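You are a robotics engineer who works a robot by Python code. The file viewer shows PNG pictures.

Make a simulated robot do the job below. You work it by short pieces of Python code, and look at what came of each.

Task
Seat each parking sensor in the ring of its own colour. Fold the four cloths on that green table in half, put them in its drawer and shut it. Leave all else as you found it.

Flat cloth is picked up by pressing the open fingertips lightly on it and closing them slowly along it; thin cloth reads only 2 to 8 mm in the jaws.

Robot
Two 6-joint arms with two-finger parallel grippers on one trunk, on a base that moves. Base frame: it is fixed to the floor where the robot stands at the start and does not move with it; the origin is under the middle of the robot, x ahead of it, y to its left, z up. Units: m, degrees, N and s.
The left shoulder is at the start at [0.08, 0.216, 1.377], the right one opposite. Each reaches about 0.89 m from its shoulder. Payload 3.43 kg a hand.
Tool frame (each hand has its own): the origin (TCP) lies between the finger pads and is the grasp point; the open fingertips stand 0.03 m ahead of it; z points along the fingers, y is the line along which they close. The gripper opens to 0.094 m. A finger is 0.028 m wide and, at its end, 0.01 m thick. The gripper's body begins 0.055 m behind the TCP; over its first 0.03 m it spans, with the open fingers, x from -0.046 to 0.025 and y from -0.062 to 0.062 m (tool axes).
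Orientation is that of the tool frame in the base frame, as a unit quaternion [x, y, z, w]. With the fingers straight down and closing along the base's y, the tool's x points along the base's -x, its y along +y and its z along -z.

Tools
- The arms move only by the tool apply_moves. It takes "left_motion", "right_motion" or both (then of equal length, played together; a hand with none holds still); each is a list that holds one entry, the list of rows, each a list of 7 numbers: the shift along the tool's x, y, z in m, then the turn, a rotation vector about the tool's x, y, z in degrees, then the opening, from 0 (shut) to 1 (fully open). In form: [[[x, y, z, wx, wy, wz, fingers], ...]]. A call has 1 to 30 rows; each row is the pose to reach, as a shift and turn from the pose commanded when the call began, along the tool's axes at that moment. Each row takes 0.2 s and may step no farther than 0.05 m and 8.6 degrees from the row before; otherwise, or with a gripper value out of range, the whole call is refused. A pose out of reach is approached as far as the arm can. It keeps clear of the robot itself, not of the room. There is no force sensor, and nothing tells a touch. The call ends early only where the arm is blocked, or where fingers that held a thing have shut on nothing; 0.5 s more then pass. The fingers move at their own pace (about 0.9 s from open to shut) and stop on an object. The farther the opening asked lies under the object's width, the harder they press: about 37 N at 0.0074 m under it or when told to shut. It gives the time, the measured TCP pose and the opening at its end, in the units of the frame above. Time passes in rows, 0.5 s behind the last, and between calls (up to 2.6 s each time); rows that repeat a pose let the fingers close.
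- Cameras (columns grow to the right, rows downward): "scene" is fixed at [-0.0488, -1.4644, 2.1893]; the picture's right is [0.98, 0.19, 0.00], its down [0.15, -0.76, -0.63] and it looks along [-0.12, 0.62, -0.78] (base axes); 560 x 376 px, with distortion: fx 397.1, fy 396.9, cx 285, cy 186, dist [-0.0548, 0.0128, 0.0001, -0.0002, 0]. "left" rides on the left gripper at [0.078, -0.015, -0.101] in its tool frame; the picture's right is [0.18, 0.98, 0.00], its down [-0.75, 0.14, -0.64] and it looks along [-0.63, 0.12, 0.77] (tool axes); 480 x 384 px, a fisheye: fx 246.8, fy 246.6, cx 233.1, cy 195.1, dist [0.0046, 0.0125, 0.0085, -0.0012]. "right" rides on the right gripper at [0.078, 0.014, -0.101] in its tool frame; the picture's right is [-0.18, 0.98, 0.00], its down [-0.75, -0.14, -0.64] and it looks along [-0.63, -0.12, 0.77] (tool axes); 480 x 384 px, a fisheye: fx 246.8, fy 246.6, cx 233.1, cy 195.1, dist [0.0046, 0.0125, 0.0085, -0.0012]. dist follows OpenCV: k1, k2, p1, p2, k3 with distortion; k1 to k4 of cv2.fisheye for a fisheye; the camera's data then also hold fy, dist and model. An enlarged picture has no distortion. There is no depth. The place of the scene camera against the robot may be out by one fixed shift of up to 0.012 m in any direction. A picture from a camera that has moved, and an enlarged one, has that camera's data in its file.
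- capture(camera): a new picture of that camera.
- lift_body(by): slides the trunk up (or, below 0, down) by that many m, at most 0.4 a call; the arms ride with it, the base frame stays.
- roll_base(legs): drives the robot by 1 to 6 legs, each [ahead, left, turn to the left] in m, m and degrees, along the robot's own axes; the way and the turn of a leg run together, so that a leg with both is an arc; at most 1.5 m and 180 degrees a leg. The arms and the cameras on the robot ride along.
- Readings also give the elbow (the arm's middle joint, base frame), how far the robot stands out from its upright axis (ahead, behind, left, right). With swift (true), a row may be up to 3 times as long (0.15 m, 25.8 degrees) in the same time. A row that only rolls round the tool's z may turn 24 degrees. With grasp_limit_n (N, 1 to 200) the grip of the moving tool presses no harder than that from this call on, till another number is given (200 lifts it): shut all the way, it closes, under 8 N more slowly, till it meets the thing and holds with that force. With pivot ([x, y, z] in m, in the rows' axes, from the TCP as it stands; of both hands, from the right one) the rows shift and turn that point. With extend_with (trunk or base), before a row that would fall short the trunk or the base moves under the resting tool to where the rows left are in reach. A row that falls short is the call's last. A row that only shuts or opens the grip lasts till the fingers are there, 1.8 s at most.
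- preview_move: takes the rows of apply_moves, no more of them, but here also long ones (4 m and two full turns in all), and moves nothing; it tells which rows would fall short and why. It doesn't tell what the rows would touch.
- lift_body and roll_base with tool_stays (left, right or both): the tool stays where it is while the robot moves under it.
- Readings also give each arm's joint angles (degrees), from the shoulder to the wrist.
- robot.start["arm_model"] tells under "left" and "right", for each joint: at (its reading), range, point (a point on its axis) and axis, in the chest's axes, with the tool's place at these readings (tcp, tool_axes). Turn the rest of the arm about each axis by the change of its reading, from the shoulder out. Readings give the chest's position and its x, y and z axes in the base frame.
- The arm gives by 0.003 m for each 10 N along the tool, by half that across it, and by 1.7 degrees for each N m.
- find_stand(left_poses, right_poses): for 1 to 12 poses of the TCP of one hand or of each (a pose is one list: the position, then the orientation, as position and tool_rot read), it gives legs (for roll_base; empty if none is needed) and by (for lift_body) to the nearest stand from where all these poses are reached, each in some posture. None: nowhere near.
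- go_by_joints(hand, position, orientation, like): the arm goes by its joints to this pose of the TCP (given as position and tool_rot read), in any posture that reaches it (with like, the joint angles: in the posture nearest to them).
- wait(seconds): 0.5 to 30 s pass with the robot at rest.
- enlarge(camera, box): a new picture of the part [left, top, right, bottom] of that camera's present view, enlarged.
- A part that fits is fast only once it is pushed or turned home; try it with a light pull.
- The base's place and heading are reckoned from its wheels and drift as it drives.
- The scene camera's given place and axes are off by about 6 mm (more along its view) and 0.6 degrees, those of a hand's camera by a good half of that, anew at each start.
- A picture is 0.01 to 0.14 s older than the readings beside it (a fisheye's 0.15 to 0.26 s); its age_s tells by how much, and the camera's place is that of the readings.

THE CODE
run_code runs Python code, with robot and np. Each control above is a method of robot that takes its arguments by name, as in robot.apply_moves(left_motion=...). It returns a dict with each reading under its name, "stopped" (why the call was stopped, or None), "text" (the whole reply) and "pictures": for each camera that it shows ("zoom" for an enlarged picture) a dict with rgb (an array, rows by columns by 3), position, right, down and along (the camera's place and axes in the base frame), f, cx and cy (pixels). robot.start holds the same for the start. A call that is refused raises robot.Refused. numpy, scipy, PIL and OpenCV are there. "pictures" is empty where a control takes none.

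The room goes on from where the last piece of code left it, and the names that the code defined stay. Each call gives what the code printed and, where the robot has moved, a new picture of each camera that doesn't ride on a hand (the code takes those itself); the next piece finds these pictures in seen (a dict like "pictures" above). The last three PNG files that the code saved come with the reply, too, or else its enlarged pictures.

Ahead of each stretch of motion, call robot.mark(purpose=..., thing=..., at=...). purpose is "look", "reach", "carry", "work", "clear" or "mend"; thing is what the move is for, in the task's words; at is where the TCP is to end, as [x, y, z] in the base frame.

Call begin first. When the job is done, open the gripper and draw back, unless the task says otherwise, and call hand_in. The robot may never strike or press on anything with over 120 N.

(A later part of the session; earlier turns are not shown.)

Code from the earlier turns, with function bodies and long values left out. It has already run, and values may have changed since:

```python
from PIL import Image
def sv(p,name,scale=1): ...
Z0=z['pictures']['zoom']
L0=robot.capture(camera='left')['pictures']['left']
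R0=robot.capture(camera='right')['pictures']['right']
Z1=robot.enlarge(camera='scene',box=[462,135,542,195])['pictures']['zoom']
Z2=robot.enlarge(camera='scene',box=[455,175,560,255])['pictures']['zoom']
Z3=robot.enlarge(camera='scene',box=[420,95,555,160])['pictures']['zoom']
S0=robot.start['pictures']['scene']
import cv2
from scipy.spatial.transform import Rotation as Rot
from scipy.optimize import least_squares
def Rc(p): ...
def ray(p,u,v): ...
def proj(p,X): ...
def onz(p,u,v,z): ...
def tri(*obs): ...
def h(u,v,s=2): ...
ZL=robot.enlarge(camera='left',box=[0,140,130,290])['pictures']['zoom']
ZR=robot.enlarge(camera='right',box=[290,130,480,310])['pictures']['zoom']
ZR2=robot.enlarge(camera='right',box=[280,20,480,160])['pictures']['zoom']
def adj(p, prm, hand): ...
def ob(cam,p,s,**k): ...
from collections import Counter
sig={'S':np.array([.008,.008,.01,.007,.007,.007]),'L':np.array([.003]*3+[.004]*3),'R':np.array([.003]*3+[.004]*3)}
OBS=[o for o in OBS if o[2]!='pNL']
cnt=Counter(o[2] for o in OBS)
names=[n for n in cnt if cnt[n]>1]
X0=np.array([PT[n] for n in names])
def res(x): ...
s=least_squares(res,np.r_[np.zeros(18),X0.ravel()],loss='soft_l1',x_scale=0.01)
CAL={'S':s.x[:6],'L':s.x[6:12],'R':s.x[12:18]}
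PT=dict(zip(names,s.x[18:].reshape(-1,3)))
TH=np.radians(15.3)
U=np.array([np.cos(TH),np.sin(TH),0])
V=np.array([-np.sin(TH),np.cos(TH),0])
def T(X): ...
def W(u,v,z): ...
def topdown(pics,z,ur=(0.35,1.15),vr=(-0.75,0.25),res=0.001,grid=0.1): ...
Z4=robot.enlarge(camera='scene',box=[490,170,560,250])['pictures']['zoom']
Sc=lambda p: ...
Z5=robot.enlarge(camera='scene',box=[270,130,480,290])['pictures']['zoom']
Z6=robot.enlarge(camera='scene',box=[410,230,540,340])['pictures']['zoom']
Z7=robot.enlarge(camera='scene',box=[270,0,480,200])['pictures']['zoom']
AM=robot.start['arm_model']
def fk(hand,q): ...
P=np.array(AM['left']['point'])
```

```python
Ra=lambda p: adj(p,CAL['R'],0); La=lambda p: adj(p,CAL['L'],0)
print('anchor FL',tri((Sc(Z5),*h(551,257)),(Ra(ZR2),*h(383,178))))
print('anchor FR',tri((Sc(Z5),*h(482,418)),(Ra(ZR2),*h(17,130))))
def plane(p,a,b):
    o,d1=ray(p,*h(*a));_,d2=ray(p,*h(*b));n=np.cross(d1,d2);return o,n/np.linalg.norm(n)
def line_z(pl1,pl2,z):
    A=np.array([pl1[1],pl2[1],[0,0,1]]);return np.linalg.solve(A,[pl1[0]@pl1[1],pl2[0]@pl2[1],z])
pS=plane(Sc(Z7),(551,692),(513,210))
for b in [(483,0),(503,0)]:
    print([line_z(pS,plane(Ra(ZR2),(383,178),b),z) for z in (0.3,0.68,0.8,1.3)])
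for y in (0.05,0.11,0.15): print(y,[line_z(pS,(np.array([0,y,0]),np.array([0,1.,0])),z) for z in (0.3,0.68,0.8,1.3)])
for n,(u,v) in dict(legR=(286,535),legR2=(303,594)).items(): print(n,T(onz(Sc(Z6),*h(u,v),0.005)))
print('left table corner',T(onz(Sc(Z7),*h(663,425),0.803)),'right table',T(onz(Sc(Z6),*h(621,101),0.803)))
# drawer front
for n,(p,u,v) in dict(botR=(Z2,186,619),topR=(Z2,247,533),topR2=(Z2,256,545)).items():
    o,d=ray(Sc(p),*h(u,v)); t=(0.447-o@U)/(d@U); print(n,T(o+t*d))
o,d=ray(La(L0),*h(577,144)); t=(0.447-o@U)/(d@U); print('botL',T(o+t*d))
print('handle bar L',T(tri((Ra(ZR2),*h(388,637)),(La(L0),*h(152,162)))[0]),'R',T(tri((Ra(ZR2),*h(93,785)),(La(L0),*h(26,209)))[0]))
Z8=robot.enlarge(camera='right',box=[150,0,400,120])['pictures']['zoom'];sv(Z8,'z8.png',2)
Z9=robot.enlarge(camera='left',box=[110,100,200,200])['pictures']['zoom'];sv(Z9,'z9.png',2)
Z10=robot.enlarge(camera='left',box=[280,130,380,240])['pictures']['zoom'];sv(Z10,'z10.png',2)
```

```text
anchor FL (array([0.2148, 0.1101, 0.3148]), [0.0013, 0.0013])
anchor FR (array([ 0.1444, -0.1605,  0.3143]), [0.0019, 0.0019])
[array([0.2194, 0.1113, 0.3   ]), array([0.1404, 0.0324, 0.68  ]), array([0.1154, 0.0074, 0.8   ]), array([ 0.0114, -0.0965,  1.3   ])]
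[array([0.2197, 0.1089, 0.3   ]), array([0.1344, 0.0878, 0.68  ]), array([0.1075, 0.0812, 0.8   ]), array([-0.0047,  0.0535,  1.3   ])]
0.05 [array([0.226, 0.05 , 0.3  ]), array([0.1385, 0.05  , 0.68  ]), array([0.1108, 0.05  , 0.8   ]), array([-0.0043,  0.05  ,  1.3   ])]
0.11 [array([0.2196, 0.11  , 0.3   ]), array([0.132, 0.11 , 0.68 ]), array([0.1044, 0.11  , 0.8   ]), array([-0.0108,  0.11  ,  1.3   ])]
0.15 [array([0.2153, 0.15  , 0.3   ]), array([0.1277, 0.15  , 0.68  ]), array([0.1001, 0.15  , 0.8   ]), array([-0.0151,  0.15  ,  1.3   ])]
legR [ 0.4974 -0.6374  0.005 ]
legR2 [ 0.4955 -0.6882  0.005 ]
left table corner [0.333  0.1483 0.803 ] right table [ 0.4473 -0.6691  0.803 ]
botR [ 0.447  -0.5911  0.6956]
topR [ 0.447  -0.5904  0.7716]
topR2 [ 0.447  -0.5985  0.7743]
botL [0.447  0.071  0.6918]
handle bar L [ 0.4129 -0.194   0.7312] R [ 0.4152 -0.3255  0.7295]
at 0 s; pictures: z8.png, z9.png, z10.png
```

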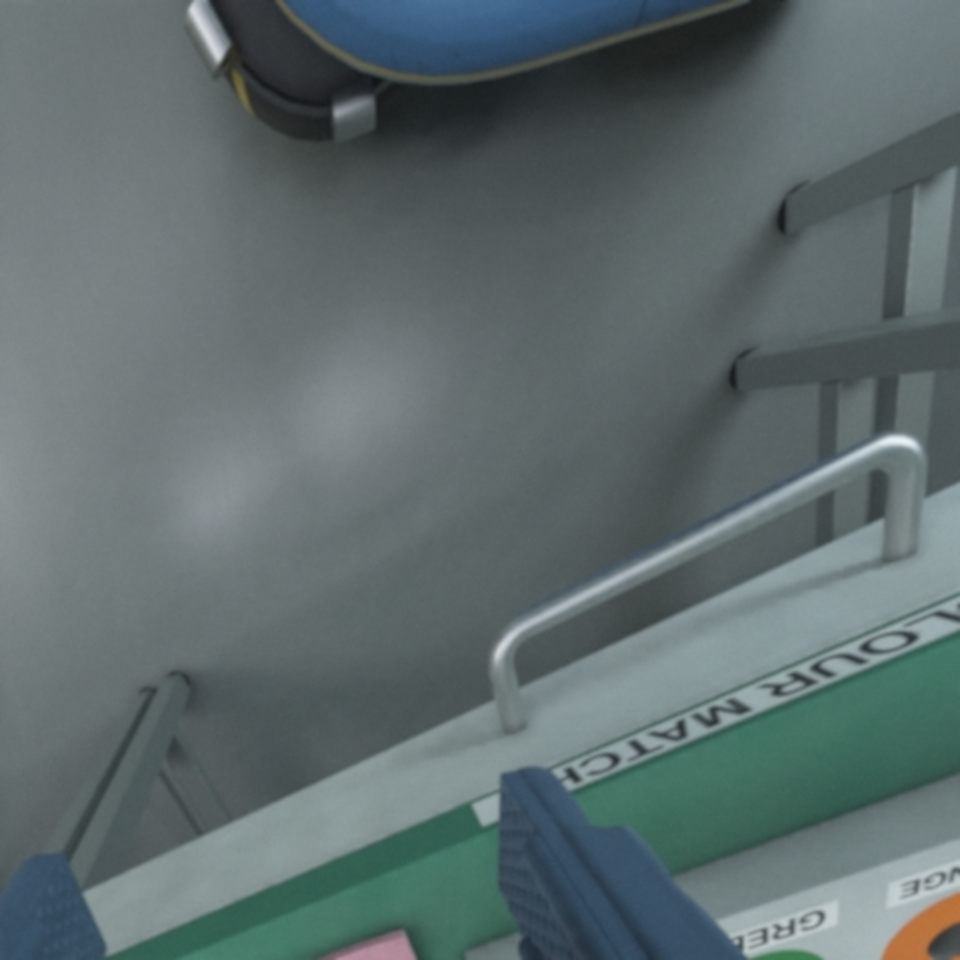

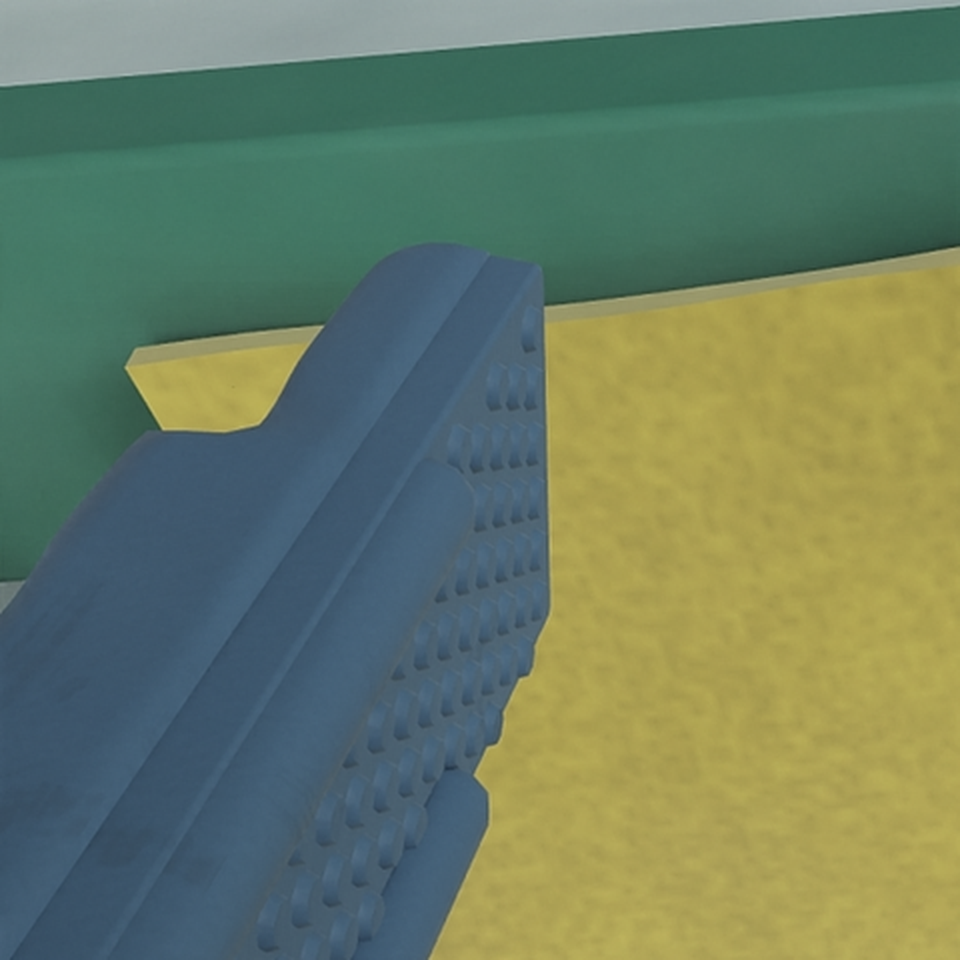

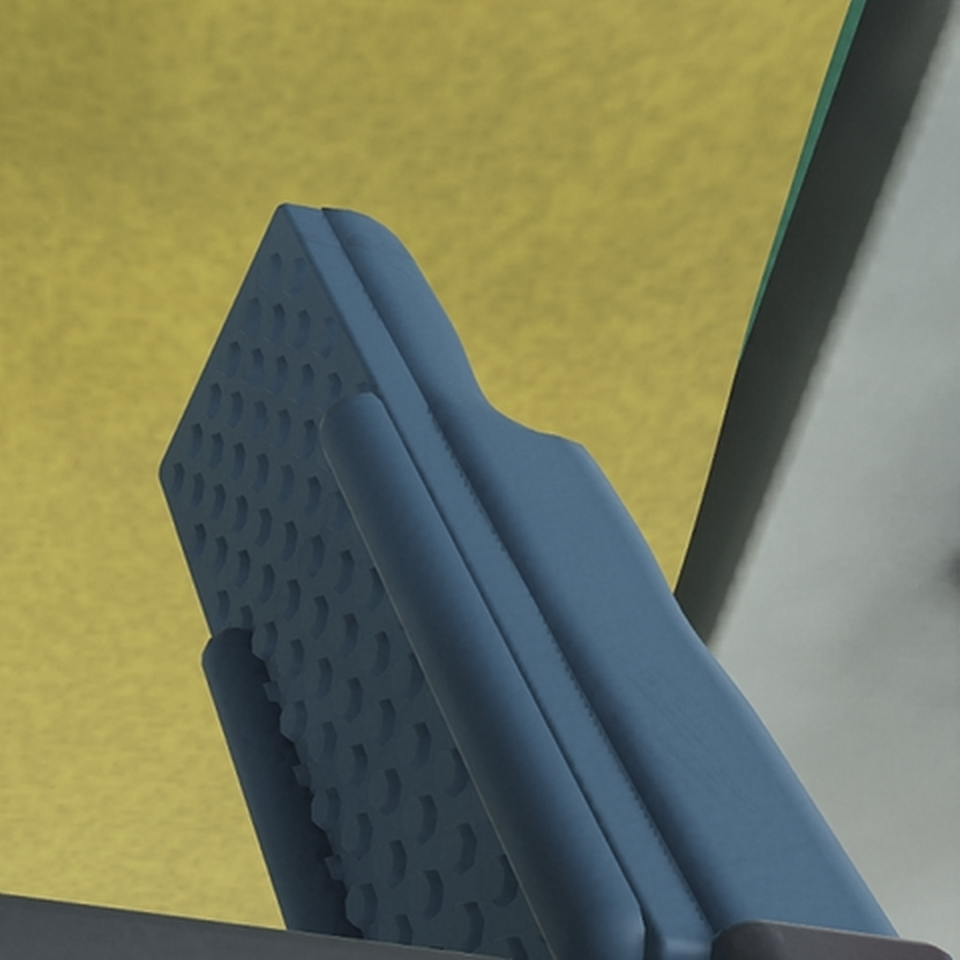

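```python
from scipy.spatial.transform import Slerp
ST=dict(robot.start)
CMD={}
def sync(r,hands=('left','right')):
    for k in hands:
        g=CMD[k][2] if k in CMD else 1.0
        CMD[k]=(np.array(r[k+'_position'],float),Rot.from_quat(r[k+'_tool_rot']),g)
sync(ST)
def upd(r):
    for k,v in r.items():
        if k not in('pictures',): ST[k]=v
def show(r):
    print('t',r['time_s'],'stopped',r['stopped'],'base',r.get('robot x, y, heading'),'chest z',r['chest position'][2])
    for k in('left','right'):
        p=np.array(r[k+'_position']);e=(CMD[k][1].inv()*Rot.from_quat(r[k+'_tool_rot'])).as_rotvec(degrees=True)
        print(' ',k,'uvz',T(p),'err mm',np.round(1000*T(p-CMD[k][0]),1),'deg',np.round(e,2),'w',r[k+'_gripper_width'],r[k+'_joint angles'])
def ori(yaw=0,tilt=0,side=0):
    # yaw about z from the table's axes (0: closing along v), then tilt: fingers lean forward (+u), side: fingers lean to +v
    R0=Rot.from_matrix(np.array([-U,V,[0,0,-1]]).T)
    return Rot.from_rotvec(U*np.radians(side))*Rot.from_rotvec(-V*np.radians(tilt))*Rot.from_euler('z',yaw,degrees=True)*R0
def ik(hand,p,R,stand,q0=None):
    # stand: u0,v0,heading relative to table,chest z
    Rb=Rot.from_euler('z',TH+np.radians(stand[2])); c=W(stand[0],stand[1],stand[3])
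    pc=Rb.inv().apply(p-c);Rcq=(Rb.inv()*R).as_matrix();m=AM[hand];idx=[0,1,3,4,5,6]
    rg=np.array(m['range'])[idx]
    def f(x):
        q=np.zeros(7);q[idx]=x;t,Rr,_=fk(hand,q);return np.r_[(t-pc)*1000,Rot.from_matrix(Rr@Rcq.T).as_rotvec(degrees=True)*3]
    x0=np.array(q0 if q0 is not None else m['at'],float)[idx]
    s=least_squares(f,np.clip(x0,rg[:,0]+.1,rg[:,1]-.1),bounds=(rg[:,0],rg[:,1]));q=np.zeros(7);q[idx]=s.x
    pts=fk(hand,q)[2]
    return np.round(q,0),round(float(np.linalg.norm(s.fun)),1),np.round(T(c+Rb.apply(pts[3])),2)
def mkrows(hand,poses):
    p0,R0,_=CMD[hand]
    return [[*map(float,R0.inv().apply(p-p0)),*map(float,(R0.inv()*R).as_rotvec(degrees=True)),float(g)] for p,R,g in poses]
def play(left=None,right=None,quiet=False,**kw):
    n=len(left or right);r=None
    if left and right: assert len(left)==len(right)
    for i in range(0,n,30):
        a={k+'_motion':[mkrows(k,ps[i:i+30])] for k,ps in(('left',left),('right',right)) if ps}
        r=robot.apply_moves(**a,**kw);upd(r)
        for k,ps in(('left',left),('right',right)):
            if ps: CMD[k]=ps[i:i+30][-1]
        if r['stopped']:
            print(r['text']);break
    if not quiet: show(r)
    return r
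def seg(a,b,n,ease=False):
    sl=Slerp([0,1],Rot.concatenate([a[1],b[1]]));out=[]
    for i in range(1,n+1):
        t=i/n
        if ease: t=0.5*t+0.5*(3*t*t-2*t**3)
        out.append((a[0]+(b[0]-a[0])*t,sl(t),a[2]+(b[2]-a[2])*t))
    return out
def nrows(a,b,v=0.035,w=6.5): return max(1,int(np.ceil(max(np.linalg.norm(b[0]-a[0])/v,np.degrees((a[1].inv()*b[1]).magnitude())/w)-1e-6)))
def path(a,*wps):
    out=[]
    for wp in wps:
        b=wp[:3];n=wp[3] if len(wp)>3 else nrows(a,b);out+=seg(a,b,n);a=b
    return out
stA=(0.16,-0.44,0,1.376+0.04)
for n in sorted(PT):
    if n[0] in 'rs':
        print(n,[ik('left',np.r_[PT[n][:2],z],ori(),stA) [:2] for z in(0.862,0.925)])
# finger corner check in left camera
def toolpt(hand,x,r=None):
    r=r or ST;return np.array(r[hand+'_position'])+Rot.from_quat(r[hand+'_tool_rot']).apply(x)
for Z,pts in((Z9,[((.014,-.047,.03),(543,262)),((-.014,-.047,.03),(550,612))]),(Z10,[((.014,.047,.03),(280,203)),((-.014,.047,.03),(159,472))])):
    for x,uv in pts: print(Z['f'],proj(Z,toolpt('left',x)),proj(La(Z),toolpt('left',x)),h(*uv))
```

```text
rblack [(array([ 11.,  -9.,   0., 108.,  -0., -99., -11.]), 0.0), (array([  11.,   -7.,    0.,  118.,   -0., -111.,  -11.]), 0.0)]
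rblue [(array([-10.,   2.,   0.,  97.,  -0., -99.,  10.]), 0.0), (array([ -10.,    3.,    0.,  107.,   -0., -110.,   10.]), 0.0)]
rgreen [(array([-12.,  -8.,   0., 108.,  -0., -99.,  12.]), 0.0), (array([ -12.,   -7.,    0.,  118.,   -0., -111.,   12.]), 0.0)]
rorange [(array([ -1.,  -9.,   0., 109.,  -0., -99.,   1.]), 0.0), (array([  -1.,   -8.,    0.,  119.,   -0., -111.,    1.]), 0.0)]
rpurple [(array([-23.,  -6.,   0., 105.,  -0., -99.,  23.]), 0.0), (array([ -23.,   -4.,    0.,  115.,    0., -111.,   23.]), 0.0)]
rred [(array([ -1.,   1.,   0.,  98.,  -0., -99.,   1.]), 0.0), (array([  -1.,    2.,    0.,  108.,   -0., -110.,    1.]), 0.0)]
rwhite [(array([  9.,   2.,   0.,  97.,  -0., -99.,  -9.]), 0.0), (array([   9.,    3.,    0.,  107.,   -0., -110.,   -9.]), 0.0)]
ryellow [(array([-19.,   4.,   0.,  94.,  -0., -98.,  19.]), 0.0), (array([ -19.,    5.,    0.,  104.,   -0., -110.,   19.]), 0.0)]
sblack [(array([ -6.,  32.,   0.,  53.,  -0., -85.,   6.]), 0.0), (array([ -6.,  31.,   0.,  66.,  -0., -98.,   6.]), 0.0)]
sblue [(array([-13.,  21.,   0.,  71.,  -0., -92.,  13.]), 0.0), (array([ -13.,   21.,    0.,   82.,   -0., -103.,   13.]), 0.0)]
sgreen [(array([  7.,  33.,   0.,  52.,  -0., -85.,  -7.]), 0.0), (array([  7.,  31.,   0.,  66.,  -0., -97.,  -7.]), 0.0)]
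sorange [(array([-12.,  35.,   0.,  49.,  -0., -84.,  12.]), 0.0), (array([-12.,  33.,   0.,  63.,  -0., -96.,  12.]), 0.0)]
spurple [(array([  1.,  19.,   0.,  75.,  -0., -93.,  -1.]), 0.0), (array([   1.,   19.,    0.,   85.,   -0., -105.,   -1.]), 0.0)]
sred [(array([  8.,  19.,   0.,  74.,  -0., -93.,  -8.]), 0.0), (array([   8.,   20.,    0.,   84.,   -0., -104.,   -8.]), 0.0)]
swhite [(array([ -7.,  19.,   0.,  74.,  -0., -93.,   7.]), 0.0), (array([  -7.,   20.,    0.,   84.,   -0., -104.,    7.]), 0.0)]
syellow [(array([  1.,  32.,   0.,  54.,  -0., -86.,  -1.]), 0.0), (array([  1.,  31.,   0.,  67.,  -0., -98.,  -1.]), 0.0)]
1031.1 [277.7831 148.8682] [287.7841 149.7464] (271.25, 130.75)
1031.1 [280.8233 324.6463] [289.4878 321.696 ] (274.75, 305.75)
930.2 [134.1135 110.7436] [130.3249 110.8635] (139.75, 101.25)
930.2 [ 72.7607 247.6074] [ 70.1476 245.0112] (79.25, 235.75)
at 0 s; pictures: none, as the robot has not moved
```

```python
def leg_to(u,v,hd=0):
    x,y,a=ST['robot x, y, heading'];tg=W(u,v,0)[:2];d=tg-np.array([x,y]);a=np.radians(a)
    d=np.array([[np.cos(a),np.sin(a)],[-np.sin(a),np.cos(a)]])@d;th=TH+np.radians(hd)-a
    if abs(th)>1e-4:
        Vm=np.array([[np.sin(th),-(1-np.cos(th))],[1-np.cos(th),np.sin(th)]])/th;d=np.linalg.solve(Vm,d)
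    return [float(d[0]),float(d[1]),float(np.degrees(th))]
robot.mark(purpose='reach',thing='parking sensors',at=[float(x) for x in W(0.604,-0.318,0.946)])
r=robot.lift_body(by=0.04);upd(r);sync(r);show(r)
lg=leg_to(0.16,-0.44);print(lg)
r=robot.roll_base(legs=[lg]);upd(r);sync(r);show(r);print(r['text'])
L1=robot.capture(camera='left')['pictures']['left'];sv(L1,'l1.png',2)
R1=robot.capture(camera='right')['pictures']['right'];sv(R1,'r1.png',2)
```

```text
t 1.1 stopped None base [0.0007, -0.0035, 0.2] chest z 1.4163
  left uvz [0.4602 0.0003 0.9454] err mm [0. 0. 0.] deg [0. 0. 0.] w 0.0941 [-14.4, 5.1, 0.0, 108.3, 0.1, -113.4, 14.6]
  right uvz [ 0.3915 -0.4103  0.9458] err mm [0. 0. 0.] deg [0. 0. 0.] w 0.0941 [10.7, 10.8, 0.0, 101.0, 0.0, -111.9, -10.7]
[0.21683041581565682, -0.4127939995118838, 15.100000000000001]
t 4.4 stopped None base [0.2745, -0.3812, 14.6] chest z 1.4163
  left uvz [ 0.6105 -0.3211  0.9457] err mm [0. 0. 0.] deg [0. 0. 0.] w 0.0941 [-14.4, 5.2, 0.0, 108.3, 0.1, -113.4, 14.5]
  right uvz [ 0.6509 -0.7352  0.946 ] err mm [0. 0. 0.] deg [0. 0. 0.] w 0.0941 [10.6, 10.9, 0.0, 101.0, 0.0, -111.9, -10.7]
time_s: 4.4
left_position: [0.6736, -0.1486, 0.9457]
left_tool_rot: [-0.132, 0.991, 0.0, 0.0]
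left_gripper_width: 0.0941
left_joint angles: [-14.4, 5.2, 0.0, 108.3, 0.1, -113.4, 14.5]
left_elbow: [0.366, -0.152, 1.059]
right_position: [0.8218, -0.5374, 0.946]
right_tool_rot: [-0.131, 0.991, 0.0, 0.0]
right_gripper_width: 0.0941
right_joint angles: [10.6, 10.9, 0.0, 101.0, 0.0, -111.9, -10.7]
right_elbow: [0.513, -0.561, 1.068]
trunk travel left (down, up): [-0.748, 0.092]
robot x, y, heading: [0.2745, -0.3812, 14.6]
stands out: [0.53, 0.4, 0.38, 0.36]
chest position: [0.2771, -0.382, 1.4163]
chest axes: [[0.9657, 0.2596, -0.0009], [-0.2596, 0.9657, 0.0008], [0.0011, -0.0005, 1.0]]
at 4 s; pictures: scene, l1.png, r1.png
```

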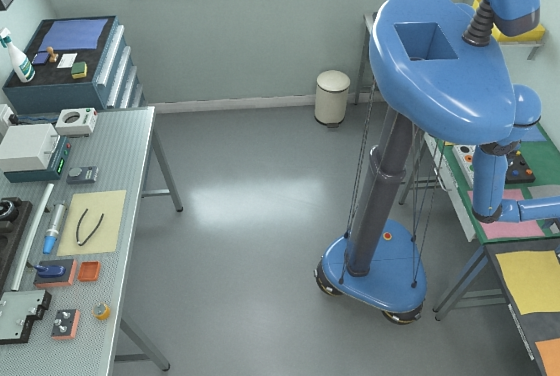

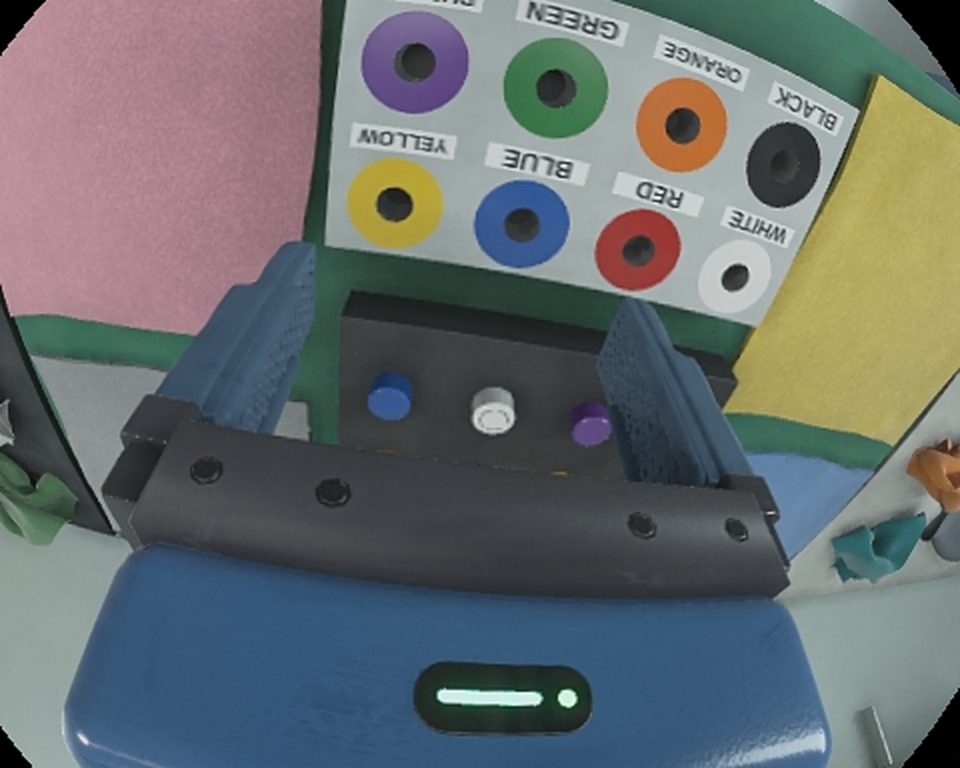

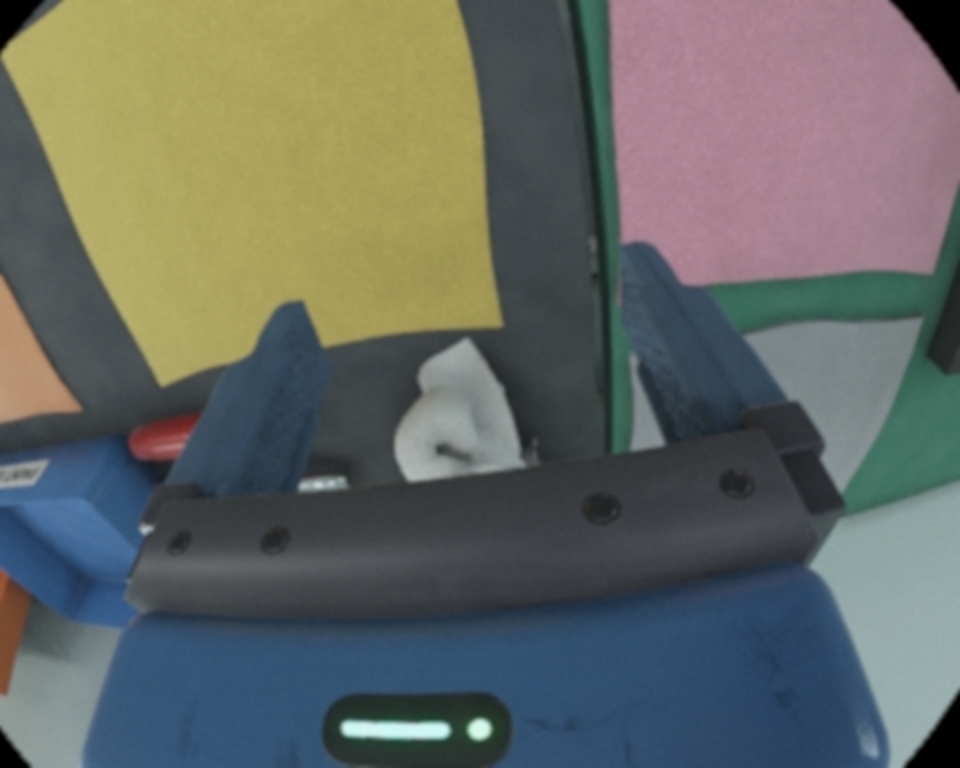

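```python
from scipy.ndimage import map_coordinates,gaussian_filter
COL=['blue','white','purple','red','orange','black','yellow','green']
def zoom_at(cam,base,X,half,cal=None):
    uv=proj(adj(base,CAL[cam[0].upper()] if cal is None else cal,0),X)
    l=int(np.clip(uv[0]-half,0,480-2*half));t=int(np.clip(uv[1]-half,0,384-2*half))
    return robot.enlarge(camera=cam,box=[l,t,l+2*half,t+2*half])['pictures']['zoom']
def tile(ims,name,cols=4,s=1):
    hh,ww=ims[0].shape[:2];rows=(len(ims)+cols-1)//cols;o=np.zeros((hh*rows,ww*cols,3),np.uint8)
    for i,m in enumerate(ims): o[i//cols*hh:(i//cols+1)*hh,i%cols*ww:(i%cols+1)*ww]=m
    Image.fromarray(o).resize((int(o.shape[1]*s),int(o.shape[0]*s)),Image.LANCZOS).save(name)
VIEW={}
VIEW[1]={'base':L1,'st':dict(ST)}
for c in COL: VIEW[1]['r'+c]=zoom_at('left',L1,PT['r'+c],42)
for c in ['blue','white','purple']: VIEW[1]['s'+c]=zoom_at('left',L1,PT['s'+c],32)
tile([VIEW[1]['r'+c]['rgb'] for c in COL],'a.png',4,0.7)
tile([VIEW[1]['s'+c]['rgb'] for c in ['blue','white','purple']],'b.png',3)
print([VIEW[1][k]['f'] for k in VIEW[1] if k not in('base','st')])
```

```text
[1158.1, 875.9, 896.2, 1065.3, 772.1, 634.3, 1136.9, 826.9, 1790.6, 1790.6, 1659.8]
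at 4 s; pictures: a.png, b.png
```

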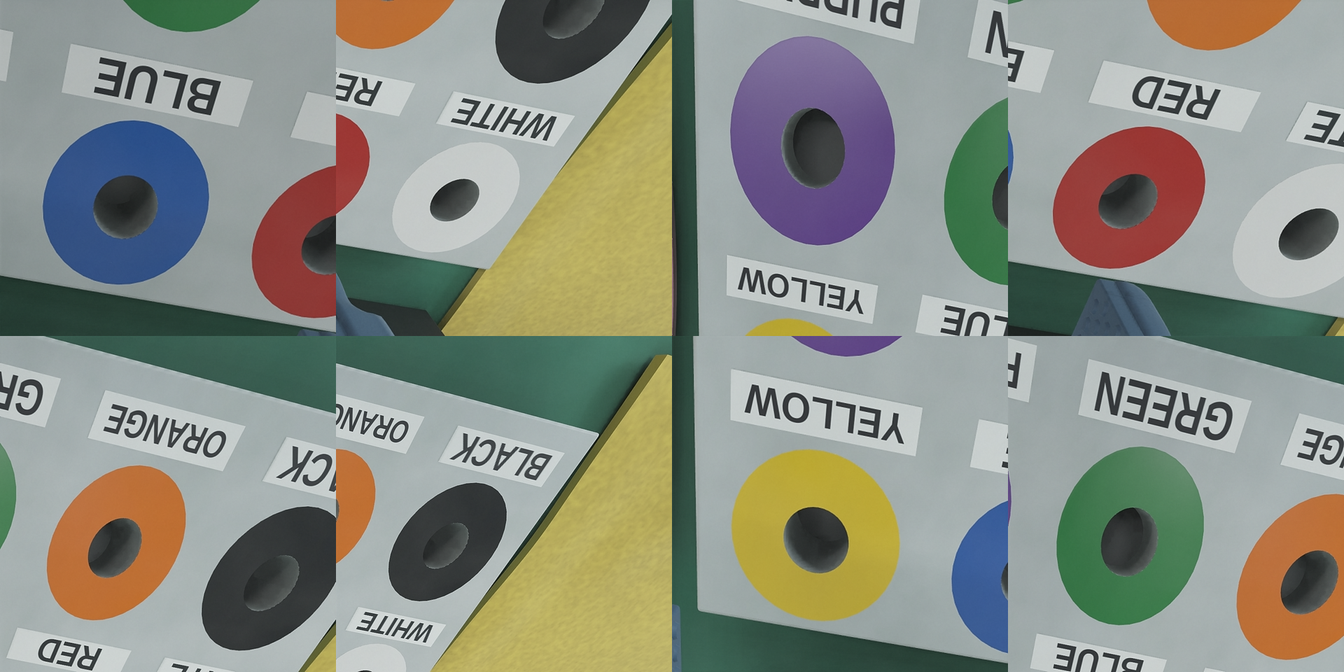

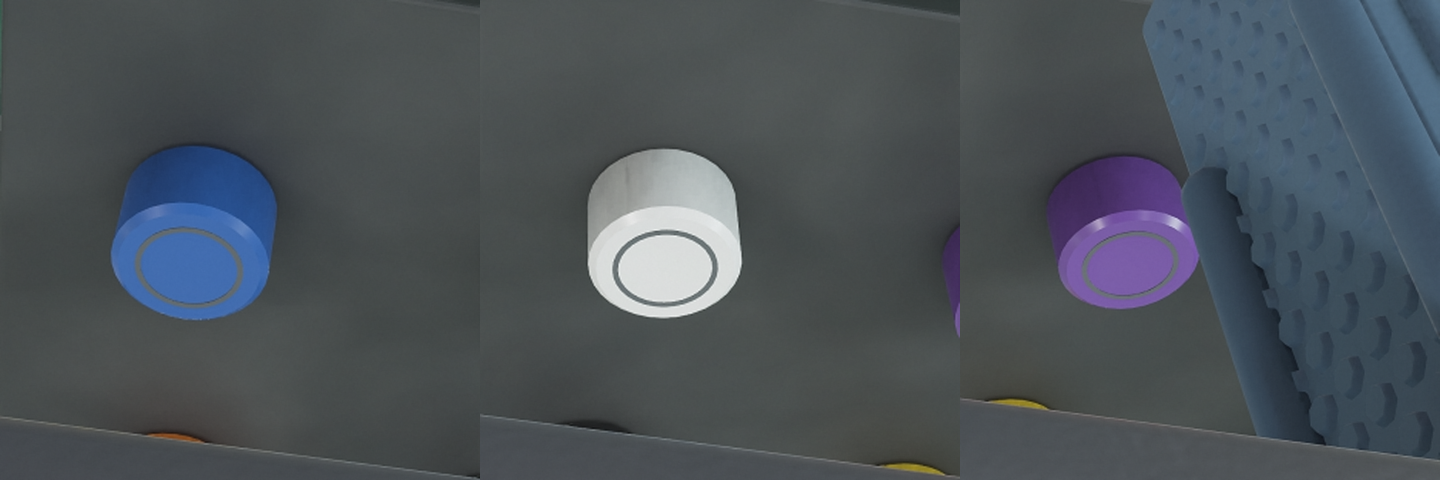

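```python
X=onz(La(VIEW[1]['sblue']),189,265,0.847);print(T(X))
robot.mark(purpose='reach',thing='blue parking sensor',at=[float(X[0]),float(X[1]),0.863])
a=CMD['left'];b=(np.r_[X[:2],0.895],ori(),0.5)
r=play(left=seg(a,b,5,True))
L2=robot.capture(camera='left')['pictures']['left'];sv(L2,'l2.png',2)
```

```text
[ 0.7176 -0.3455  0.847 ]
t 6.0 stopped None base [0.2744, -0.3812, 14.7] chest z 1.4164
  left uvz [ 0.7164 -0.345   0.8953] err mm [-1.2  0.6  0.3] deg [-0.03  0.23  0.13] w 0.0468 [-14.0, 21.3, 0.0, 76.7, 0.0, -98.2, 14.1]
  right uvz [ 0.6499 -0.7343  0.9468] err mm [-1.   0.9  0.8] deg [0. 0. 0.] w 0.0941 [10.6, 10.9, 0.0, 101.0, 0.0, -111.9, -10.7]
at 6 s; pictures: scene, l2.png
```

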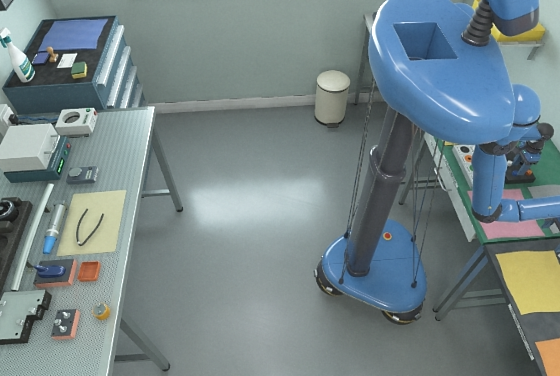

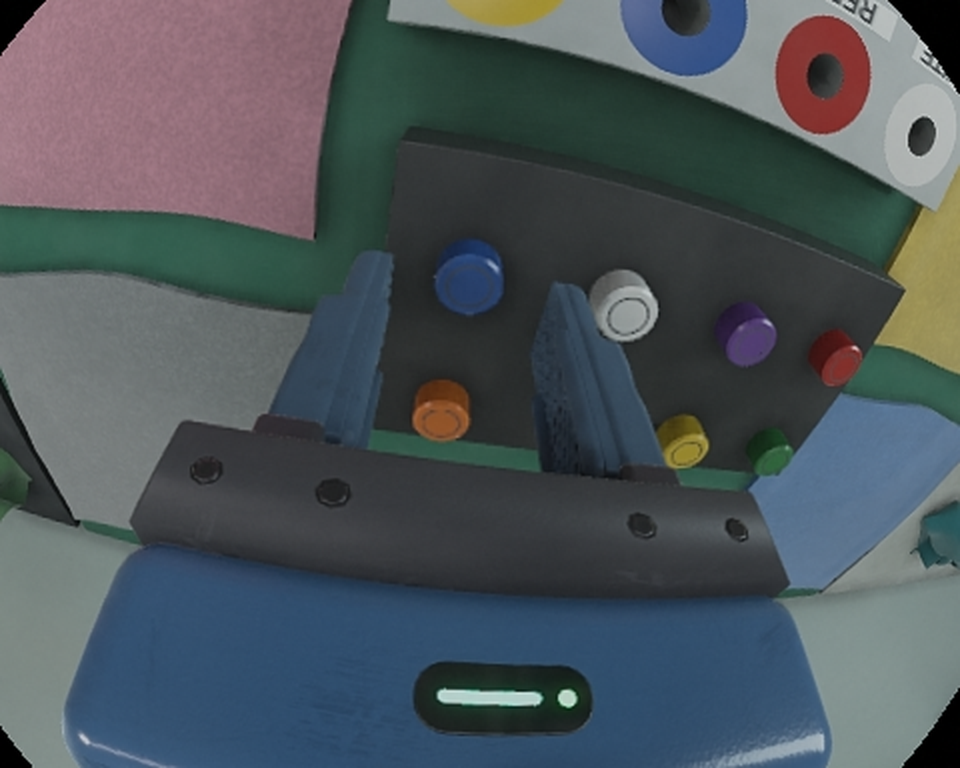

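```python
OFF=np.r_[(X-PT['sblue'])[:2],0]
EST={n:PT[n]+OFF for n in PT if n[0] in 'rs'}
VIEW[2]={'base':L2,'st':dict(ST)}
for c in ['blue','red','white']: VIEW[2]['r'+c]=zoom_at('left',L2,EST['r'+c],45)
for c in ['blue','white','purple','red','orange','yellow','green']: VIEW[2]['s'+c]=zoom_at('left',L2,EST['s'+c],30)
FZ1=robot.enlarge(camera='left',box=[160,115,230,185])['pictures']['zoom'];FZ2=robot.enlarge(camera='left',box=[240,125,310,195])['pictures']['zoom']
def sample(p,Xs,sm=0.8):
    uv=proj(p,Xs.reshape(-1,3));im=p['rgb'].astype(np.float32)
    if sm: im=cv2.GaussianBlur(im,(0,0),sm)
    o=np.stack([map_coordinates(im[...,k],[uv[:,1],uv[:,0]],order=1,cval=np.nan) for k in range(3)],-1)
    return o.reshape(Xs.shape[:-1]+(3,))
def circ(p,pa,C,r,kind,search=0.004,N=72):
    # p raw picture, pa adjusted picture. kind: 'edge' or 'line'
    ang=np.arange(N)*2*np.pi/N;D=np.stack([np.cos(ang),np.sin(ang),0*ang],1)
    g=np.arange(-search,search+1e-9,0.0003);G=np.stack(np.meshgrid(g,g,[0]),-1).reshape(-1,3)
    def sc(Xc,rr):
        f=lambda d: sample(pa,Xc+D*(rr+d))
        if kind=='edge': return np.linalg.norm(f(.0004)-f(-.0004),axis=-1)
        a,b,m=f(.0008),f(-.0008),f(0);return np.maximum(np.linalg.norm(m-(a+b)/2,axis=-1)-np.linalg.norm(a-b,axis=-1)/2,0)
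    S=np.nan_to_num(sc(C+G[:,None,:],r));C=C+G[np.argmax(np.sqrt(S).mean(1))]
    for it,w in enumerate((0.0012,0.0006)):
        rs=np.arange(r-w,r+w,0.00002)
        S=np.nan_to_num(sc(C,rs[:,None,None]));pts=[]
        for j in range(N):
            s=S[:,j];i=s.argmax()
            if s[i]<10 or i<2 or i>len(rs)-3: continue
            k=(s>0.8*s[i])&(abs(rs-rs[i])<0.0005);pts.append(C+D[j]*np.average(rs[k],weights=s[k]-0.8*s[i]+1e-6))
        pts=np.array(pts)
        if len(pts)<20: return None
        f=least_squares(lambda x:(np.hypot(*(pts[:,:2]-x[:2]).T)-x[2])*1e4,np.r_[C[:2],r],loss='cauchy',x_scale=1e-3)
        C=np.r_[f.x[:2],C[2]];r=f.x[2]
    ok=abs(f.fun)<2
    return dict(C=C,r=r,uv=proj(pa,pts[ok]),n=int(ok.sum()),rms=float(np.std(f.fun[ok])/10))
FIT=[]
def fitview(v,rr=0.0225,rs=0.0078,search=0.004,out=True):
    ims=[]
    for n,p in VIEW[v].items():
        if n in('base','st'): continue
        f=circ(p,La(p),EST[n],rr if n[0]=='r' else rs,'edge' if n[0]=='r' else 'line',search)
        im=p['rgb'].copy()
        if f:
            if out: print(v,n,T(f['C']),round(f['r'],5),f['n'],round(f['rms'],3))
            FIT.append((v,n,p,f))
            for q in f['uv']: cv2.circle(im,(int(round(q[0])),int(round(q[1]))),1,(0,255,255),-1)
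        ims.append(im)
    return ims
p=La(VIEW[1]['swhite']);print(np.linalg.norm(onz(p,135,269,.847)-onz(p,236,268,.847))/2,np.linalg.norm(onz(p,108,262,.846)-onz(p,262,262,.846))/2)
p=La(VIEW[1]['ryellow']);print(np.linalg.norm(onz(p,85,280,.8317)-onz(p,324,290,.8317))/2)
ims=fitview(1)+fitview(2);tile(ims,'a.png',7,0.45)
tile([FZ1['rgb'],FZ2['rgb']],'b.png',2,2)
```

```text
0.007879134454893051 0.012038825197401046
0.022333157448793814
1 rblue [ 0.6083 -0.2954  0.8317] 0.02247 72 0.025
1 rwhite [ 0.6076 -0.1753  0.8317] 0.02251 72 0.042
1 rpurple [ 0.5428 -0.3559  0.8316] 0.02248 72 0.024
1 rred [ 0.608  -0.2354  0.8317] 0.0225 72 0.032
1 rorange [ 0.5419 -0.2359  0.8317] 0.02249 72 0.029
1 rblack [ 0.5415 -0.1757  0.8317] 0.02253 72 0.044
1 ryellow [ 0.6088 -0.3554  0.8315] 0.02246 72 0.021
1 rgreen [ 0.5423 -0.2959  0.8317] 0.02245 72 0.025
1 sblue [ 0.7184 -0.3455  0.8469] 0.00776 72 0.014
1 swhite [ 0.7183 -0.2855  0.8469] 0.00778 72 0.017
1 spurple [ 0.7183 -0.2253  0.8467] 0.00778 72 0.023
2 rblue [ 0.6064 -0.294   0.8317] 0.02255 47 0.027
2 rred [ 0.6059 -0.2339  0.8317] 0.02253 72 0.035
2 rwhite [ 0.6054 -0.1736  0.8317] 0.02254 72 0.047
2 sblue [ 0.717  -0.344   0.8469] 0.00784 72 0.012
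2 swhite [ 0.7167 -0.2835  0.8469] 0.00785 72 0.014
2 spurple [ 0.7166 -0.2227  0.8467] 0.00787 72 0.014
2 sred [ 0.7163 -0.1622  0.8469] 0.00786 72 0.014
2 sorange [ 0.7835 -0.3437  0.8469] 0.00784 72 0.01
2 syellow [ 0.7831 -0.2227  0.847 ] 0.00785 72 0.014
at 6 s; pictures: a.png, b.png
```

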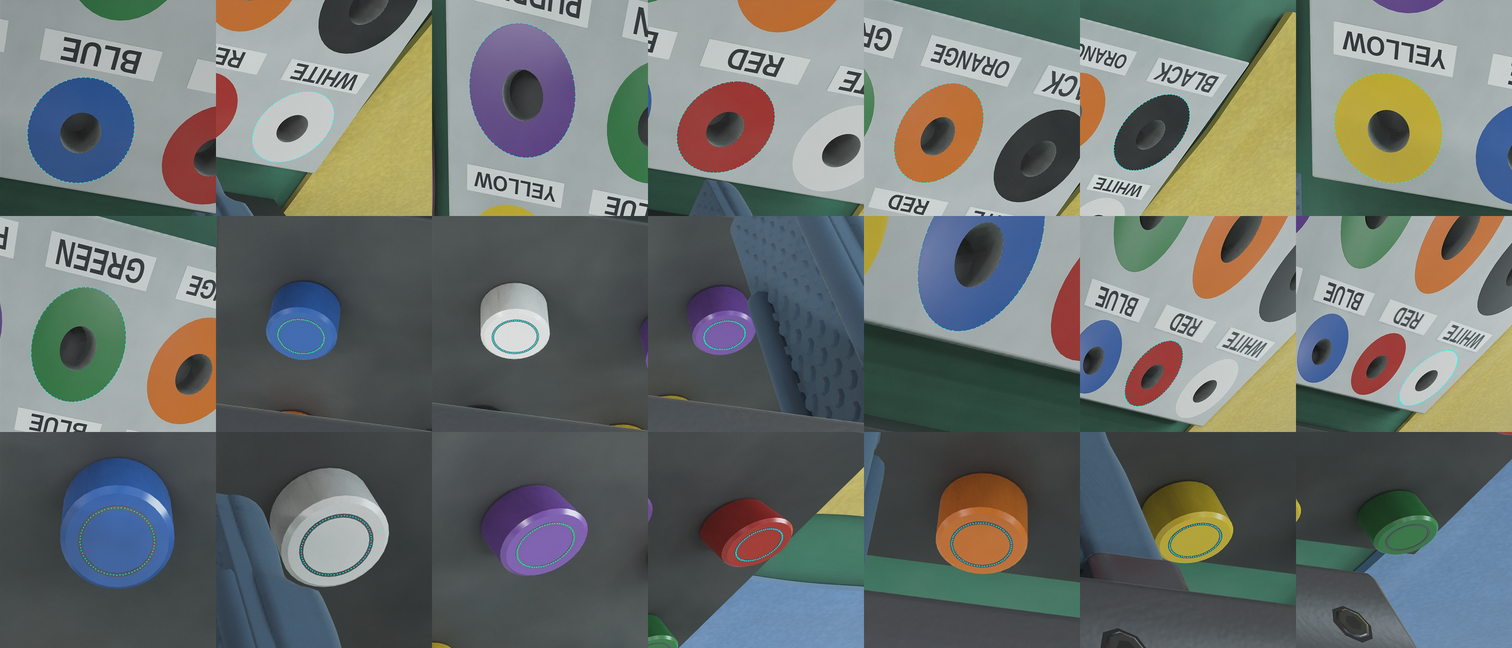

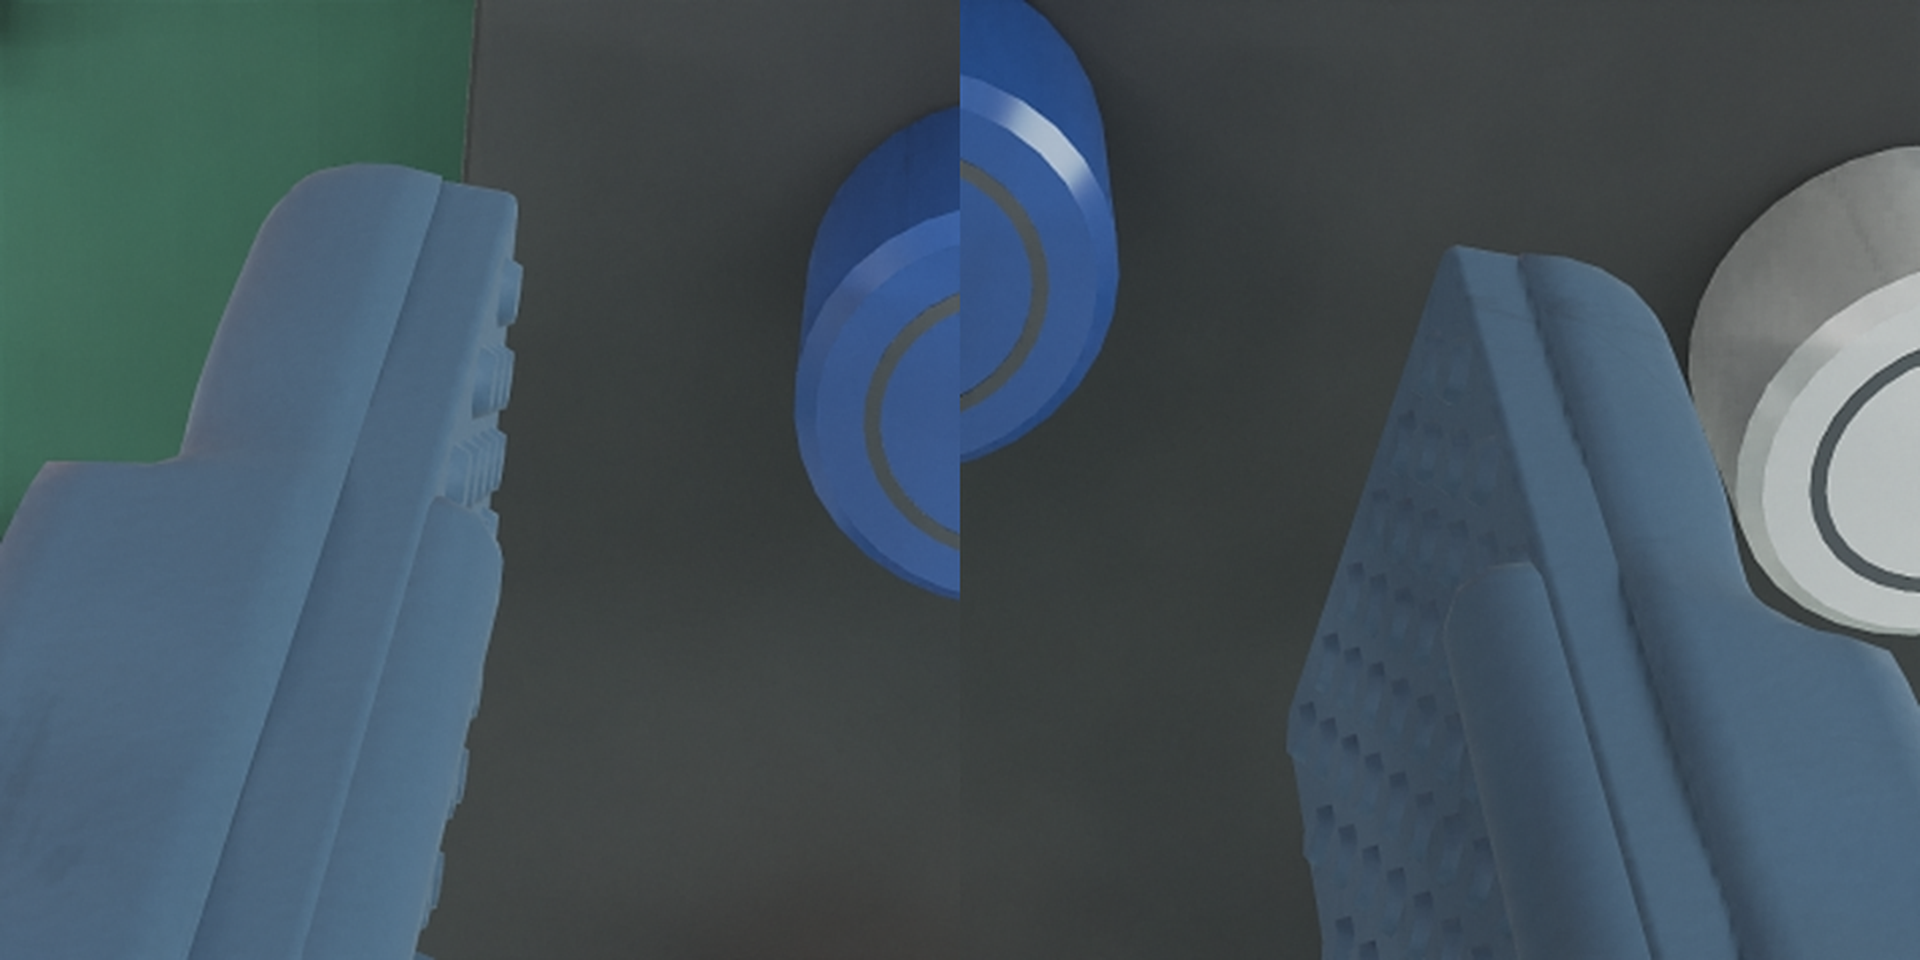

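```python
# nominal camera mount in the tool frame, from the start readings (tool_axes are given finely)
def toolpose_from_cam(p,hand):
    Rt=Rc(p).T@MNT[hand][0].T; U_,_,Vt=np.linalg.svd(Rt);Rt=U_@Vt
    return np.array(p['position'])-Rt@MNT[hand][1],Rt
MNT={}
for hand,p in(('left',L0),('right',R0)):
    Ct=np.array(robot.start['chest axes']).T; Rt=Ct@np.array(AM[hand]['tool_axes']).T
    MNT[hand]=(Rt.T@Rc(p).T,Rt.T@(np.array(p['position'])-np.array(robot.start[hand+'_position'])))
    print(hand,MNT[hand])
print(toolpose_from_cam(L2,'left'),ST['left_position'],Rot.from_quat(ST['left_tool_rot']).as_matrix())
FING=[(Z9,(1,-1),0.0941,h(543,262)),(Z9,(-1,-1),0.0941,h(550,612)),(Z10,(1,1),0.0941,h(280,203)),(Z10,(-1,1),0.0941,h(159,472)),
      (FZ1,(1,-1),0.0468,h(519,192)),(FZ2,(1,1),0.0468,h(492,244)),(FZ2,(-1,1),0.0468,h(326,722))]
def backp(pa,uv,z):
    d=np.c_[(uv[:,0]-pa['cx'])/pa['f'],(uv[:,1]-pa['cy'])/pa['f'],np.ones(len(uv))]@Rc(pa)
    return pa['position']+d*((z-pa['position'][2])/d[:,2])[:,None]
def bundle(sv_=0.0004,sr=0.001):
    global CAL,EST,ZR_,ZS_
    ns=sorted({f[1] for f in FIT});vs=sorted({f[0] for f in FIT})
    def un(x): return x[:6],x[6:12],x[12:12+2*len(ns)].reshape(-1,2),x[12+2*len(ns):].reshape(-1,6)
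    def res(x):
        c,g,XY,dv=un(x);r=[]
        for v,n,p,f in FIT:
            pa=adj(p,c+dv[vs.index(v)],0);k=n[0]=='s'
            Q=backp(pa,f['uv'][::4],g[k]);r+=list((np.hypot(*(Q[:,:2]-XY[ns.index(n)]).T)-g[2+k])/0.0001)
        for p,(sx,sy),w,uv in FING:
            t,Rt=toolpose_from_cam(p,'left')
            r+=list((proj(adj(p,c,0),t+Rt@np.array([sx*(0.014+g[5]),sy*(w/2+g[4]),0.03]))-uv)/1.5)
        r+=list(c/sig['L']);r+=list((dv/np.r_[[sv_]*3,[sr]*3]).ravel());r+=[g[4]/0.001,g[5]/0.0005]
        return np.array(r)
    x0=np.r_[CAL['L'],0.8317,0.847,0.0225,0.0078,0,0,np.array([EST[n][:2] for n in ns]).ravel(),np.zeros(6*len(vs))]
    s=least_squares(res,x0,loss='soft_l1',x_scale=1e-3);c,g,XY,dv=un(s.x)
    cov=np.linalg.inv(s.jac.T@s.jac);sd=np.sqrt(np.diag(cov))
    print('cal',c*1000,'sd',sd[:6]*1000);print('g',g*1000,sd[6:12]*1000);print('dv',dv*1000)
    nF=2*len(FING);print('fing',s.fun[-(nF+8+dv.size):-(8+dv.size)]*1.5)
    CAL['L']=c
    for n in ns: EST[n]=np.r_[XY[ns.index(n)],g[int(n[0]=='s')]];print(n,T(EST[n]),sd[12+2*ns.index(n):14+2*ns.index(n)]*1000)
bundle()
```

```text
left (array([[ 0.1841, -0.7544, -0.63  ],
       [ 0.9829,  0.1405,  0.119 ],
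       [-0.0012, -0.6411,  0.7675]]), array([ 0.0775, -0.0147, -0.1017]))
right (array([[-0.1839, -0.7544, -0.6301],
       [ 0.9829, -0.1414, -0.1174],
       [-0.0006, -0.641 ,  0.7677]]), array([ 0.0778,  0.0149, -0.1016]))
(array([ 0.7819, -0.1437,  0.8953]), array([[-0.9652, -0.2615, -0.002 ],
       [-0.2615,  0.9652, -0.0004],
       [ 0.002 ,  0.0002, -1.    ]])) [0.782, -0.1437, 0.8953] [[-0.9651 -0.2618 -0.004 ]
 [-0.2618  0.9651 -0.0005]
 [ 0.004   0.0005 -1.    ]]
Traceback (most recent call last):
  File "code13", line 38, in <module>
    bundle()
    ~~~~~~^^
  File "code13", line 32, in bundle
    s=least_squares(res,x0,loss='soft_l1',x_scale=1e-3);c,g,XY,dv=un(s.x)
  File "code13", line 25, in res
    Q=backp(pa,f['uv'][::4],g[k]);r+=list((np.hypot(*(Q[:,:2]-XY[ns.index(n)]).T)-g[2+k])/0.0001)
  File "code13", line 16, in backp
    return pa['position']+d*((z-pa['position'][2])/d[:,2])[:,None]
                             ~~~~~~~~~~~~~~~~~~~~~^~~~~~~
ValueError: operands could not be broadcast together with shapes (0,6) (18,)
at 6 s; pictures: none, as the robot has not moved
```

```python
def orth(M): U_,_,Vt=np.linalg.svd(M);return U_@Vt
for hand,s_ in(('left',1),('right',-1)):
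    M=orth(np.array([[0.184*s_,-0.7544,-0.630],[0.9829,0.141*s_,0.118*s_],[0,-0.641,0.7676]]))
    MNT[hand]=(M,np.zeros(3))
    p=L0 if hand=='left' else R0
    _,Rt=toolpose_from_cam(p,hand);MNT[hand]=(M,Rt.T@(np.array(p['position'])-np.array(robot.start[hand+'_position'])));print(MNT[hand][1],Rot.from_matrix(Rt).as_quat())
print(toolpose_from_cam(L2,'left')[0],Rot.from_matrix(toolpose_from_cam(L2,'left')[1]).as_quat(),ST['left_position'],ST['left_tool_rot'])
def bundle(sv_=0.0004,sr=0.001,out=True):
    ns=sorted({f[1] for f in FIT});vs=sorted({f[0] for f in FIT})
    def un(x): return x[:6],x[6:12],x[12:12+2*len(ns)].reshape(-1,2),x[12+2*len(ns):].reshape(-1,6)
    def res(x):
        c,g,XY,dv=un(x);r=[]
        for v,n,p,f in FIT:
            pa=adj(p,c+dv[vs.index(v)],0);k=int(n[0]=='s')
            Q=backp(pa,f['uv'][::4],g[k]);r+=list((np.hypot(*(Q[:,:2]-XY[ns.index(n)]).T)-g[2+k])/0.0001)
        for p,(sx,sy),w,uv in FING:
            t,Rt=toolpose_from_cam(p,'left')
            r+=list((proj(adj(p,c,0),t+Rt@np.array([sx*(0.014+g[5]),sy*(w/2+g[4]),0.03]))-uv)/1.5)
        r+=list(c/sig['L']);r+=list((dv/np.r_[[sv_]*3,[sr]*3]).ravel());r+=[g[4]/0.001,g[5]/0.0005]
        return np.array(r)
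    x0=np.r_[CAL['L'],0.8317,0.847,0.0225,0.0078,0,0,np.array([EST[n][:2] for n in ns]).ravel(),np.zeros(6*len(vs))]
    s=least_squares(res,x0,loss='soft_l1',x_scale=1e-3);c,g,XY,dv=un(s.x)
    cov=np.linalg.inv(s.jac.T@s.jac);sd=np.sqrt(np.diag(cov))
    print('cal',c*1000,'sd',sd[:6]*1000);print('g',g*1000,sd[6:12]*1000);print('dv',dv*1000)
    nF=2*len(FING);print('fing',s.fun[-(nF+8+dv.size):-(8+dv.size)]*1.5)
    CAL['L']=c
    for n in ns:
        EST[n]=np.r_[XY[ns.index(n)],g[int(n[0]=='s')]]
        if out: print(n,T(EST[n]),sd[12+2*ns.index(n):14+2*ns.index(n)]*1000)
bundle()
```

```text
[ 0.0775 -0.0146 -0.1017] [-0.001   1.     -0.0002  0.0002]
[ 0.0778  0.015  -0.1016] [-0.0002  1.      0.0004  0.0002]
[ 0.7819 -0.1437  0.8953] [-0.132   0.9912  0.0005 -0.0011] [0.782, -0.1437, 0.8953] [-0.132, 0.991, 0.0, -0.002]
cal [ 0.2495  2.031  -0.1446 -1.4144 -0.9008 -5.1731] sd [0.2367 0.4321 0.9298 2.5714 1.5645 1.5241]
g [835.5668 851.0046  21.9149   7.5669   0.9941  -0.2286] [1.5168 1.4475 0.1405 0.0497 0.2208 0.116 ]
dv [[ 0.2531 -0.2615  0.2758 -2.6483 -0.2548 -1.2975]
 [-0.2525  0.261  -0.2768  2.3234  0.1669  0.669 ]]
fing [ 0.1129  0.0907 -0.2137 -0.1618  0.5166 -0.2222 -0.5207  0.6986  0.164  -0.1755 -1.1595 -0.0049  1.0703  0.0672]
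rblack [ 0.5443 -0.1791  0.8356] [0.9071 1.128 ]
rblue [ 0.6098 -0.2954  0.8356] [0.6587 0.6043]
rgreen [ 0.5454 -0.2961  0.8356] [0.7379 0.5943]
rorange [ 0.5449 -0.2377  0.8356] [0.8107 0.8233]
rpurple [ 0.5461 -0.3545  0.8356] [0.695  0.5408]
rred [ 0.6093 -0.237   0.8356] [0.6868 0.8741]
rwhite [ 0.6087 -0.1784  0.8356] [0.7486 1.1955]
ryellow [ 0.6104 -0.3539  0.8356] [0.6697 0.4787]
sblue [ 0.7169 -0.344   0.851 ] [1.0267 0.5297]
sorange [ 0.781  -0.3436  0.851 ] [1.3725 0.6247]
spurple [ 0.7162 -0.227   0.851 ] [0.9261 1.0733]
sred [ 0.7159 -0.1686  0.851 ] [0.9133 1.4156]
swhite [ 0.7166 -0.2855  0.851 ] [0.9648 0.7632]
syellow [ 0.7804 -0.2268  0.851 ] [1.237  1.1954]
at 6 s; pictures: none, as the robot has not moved
```

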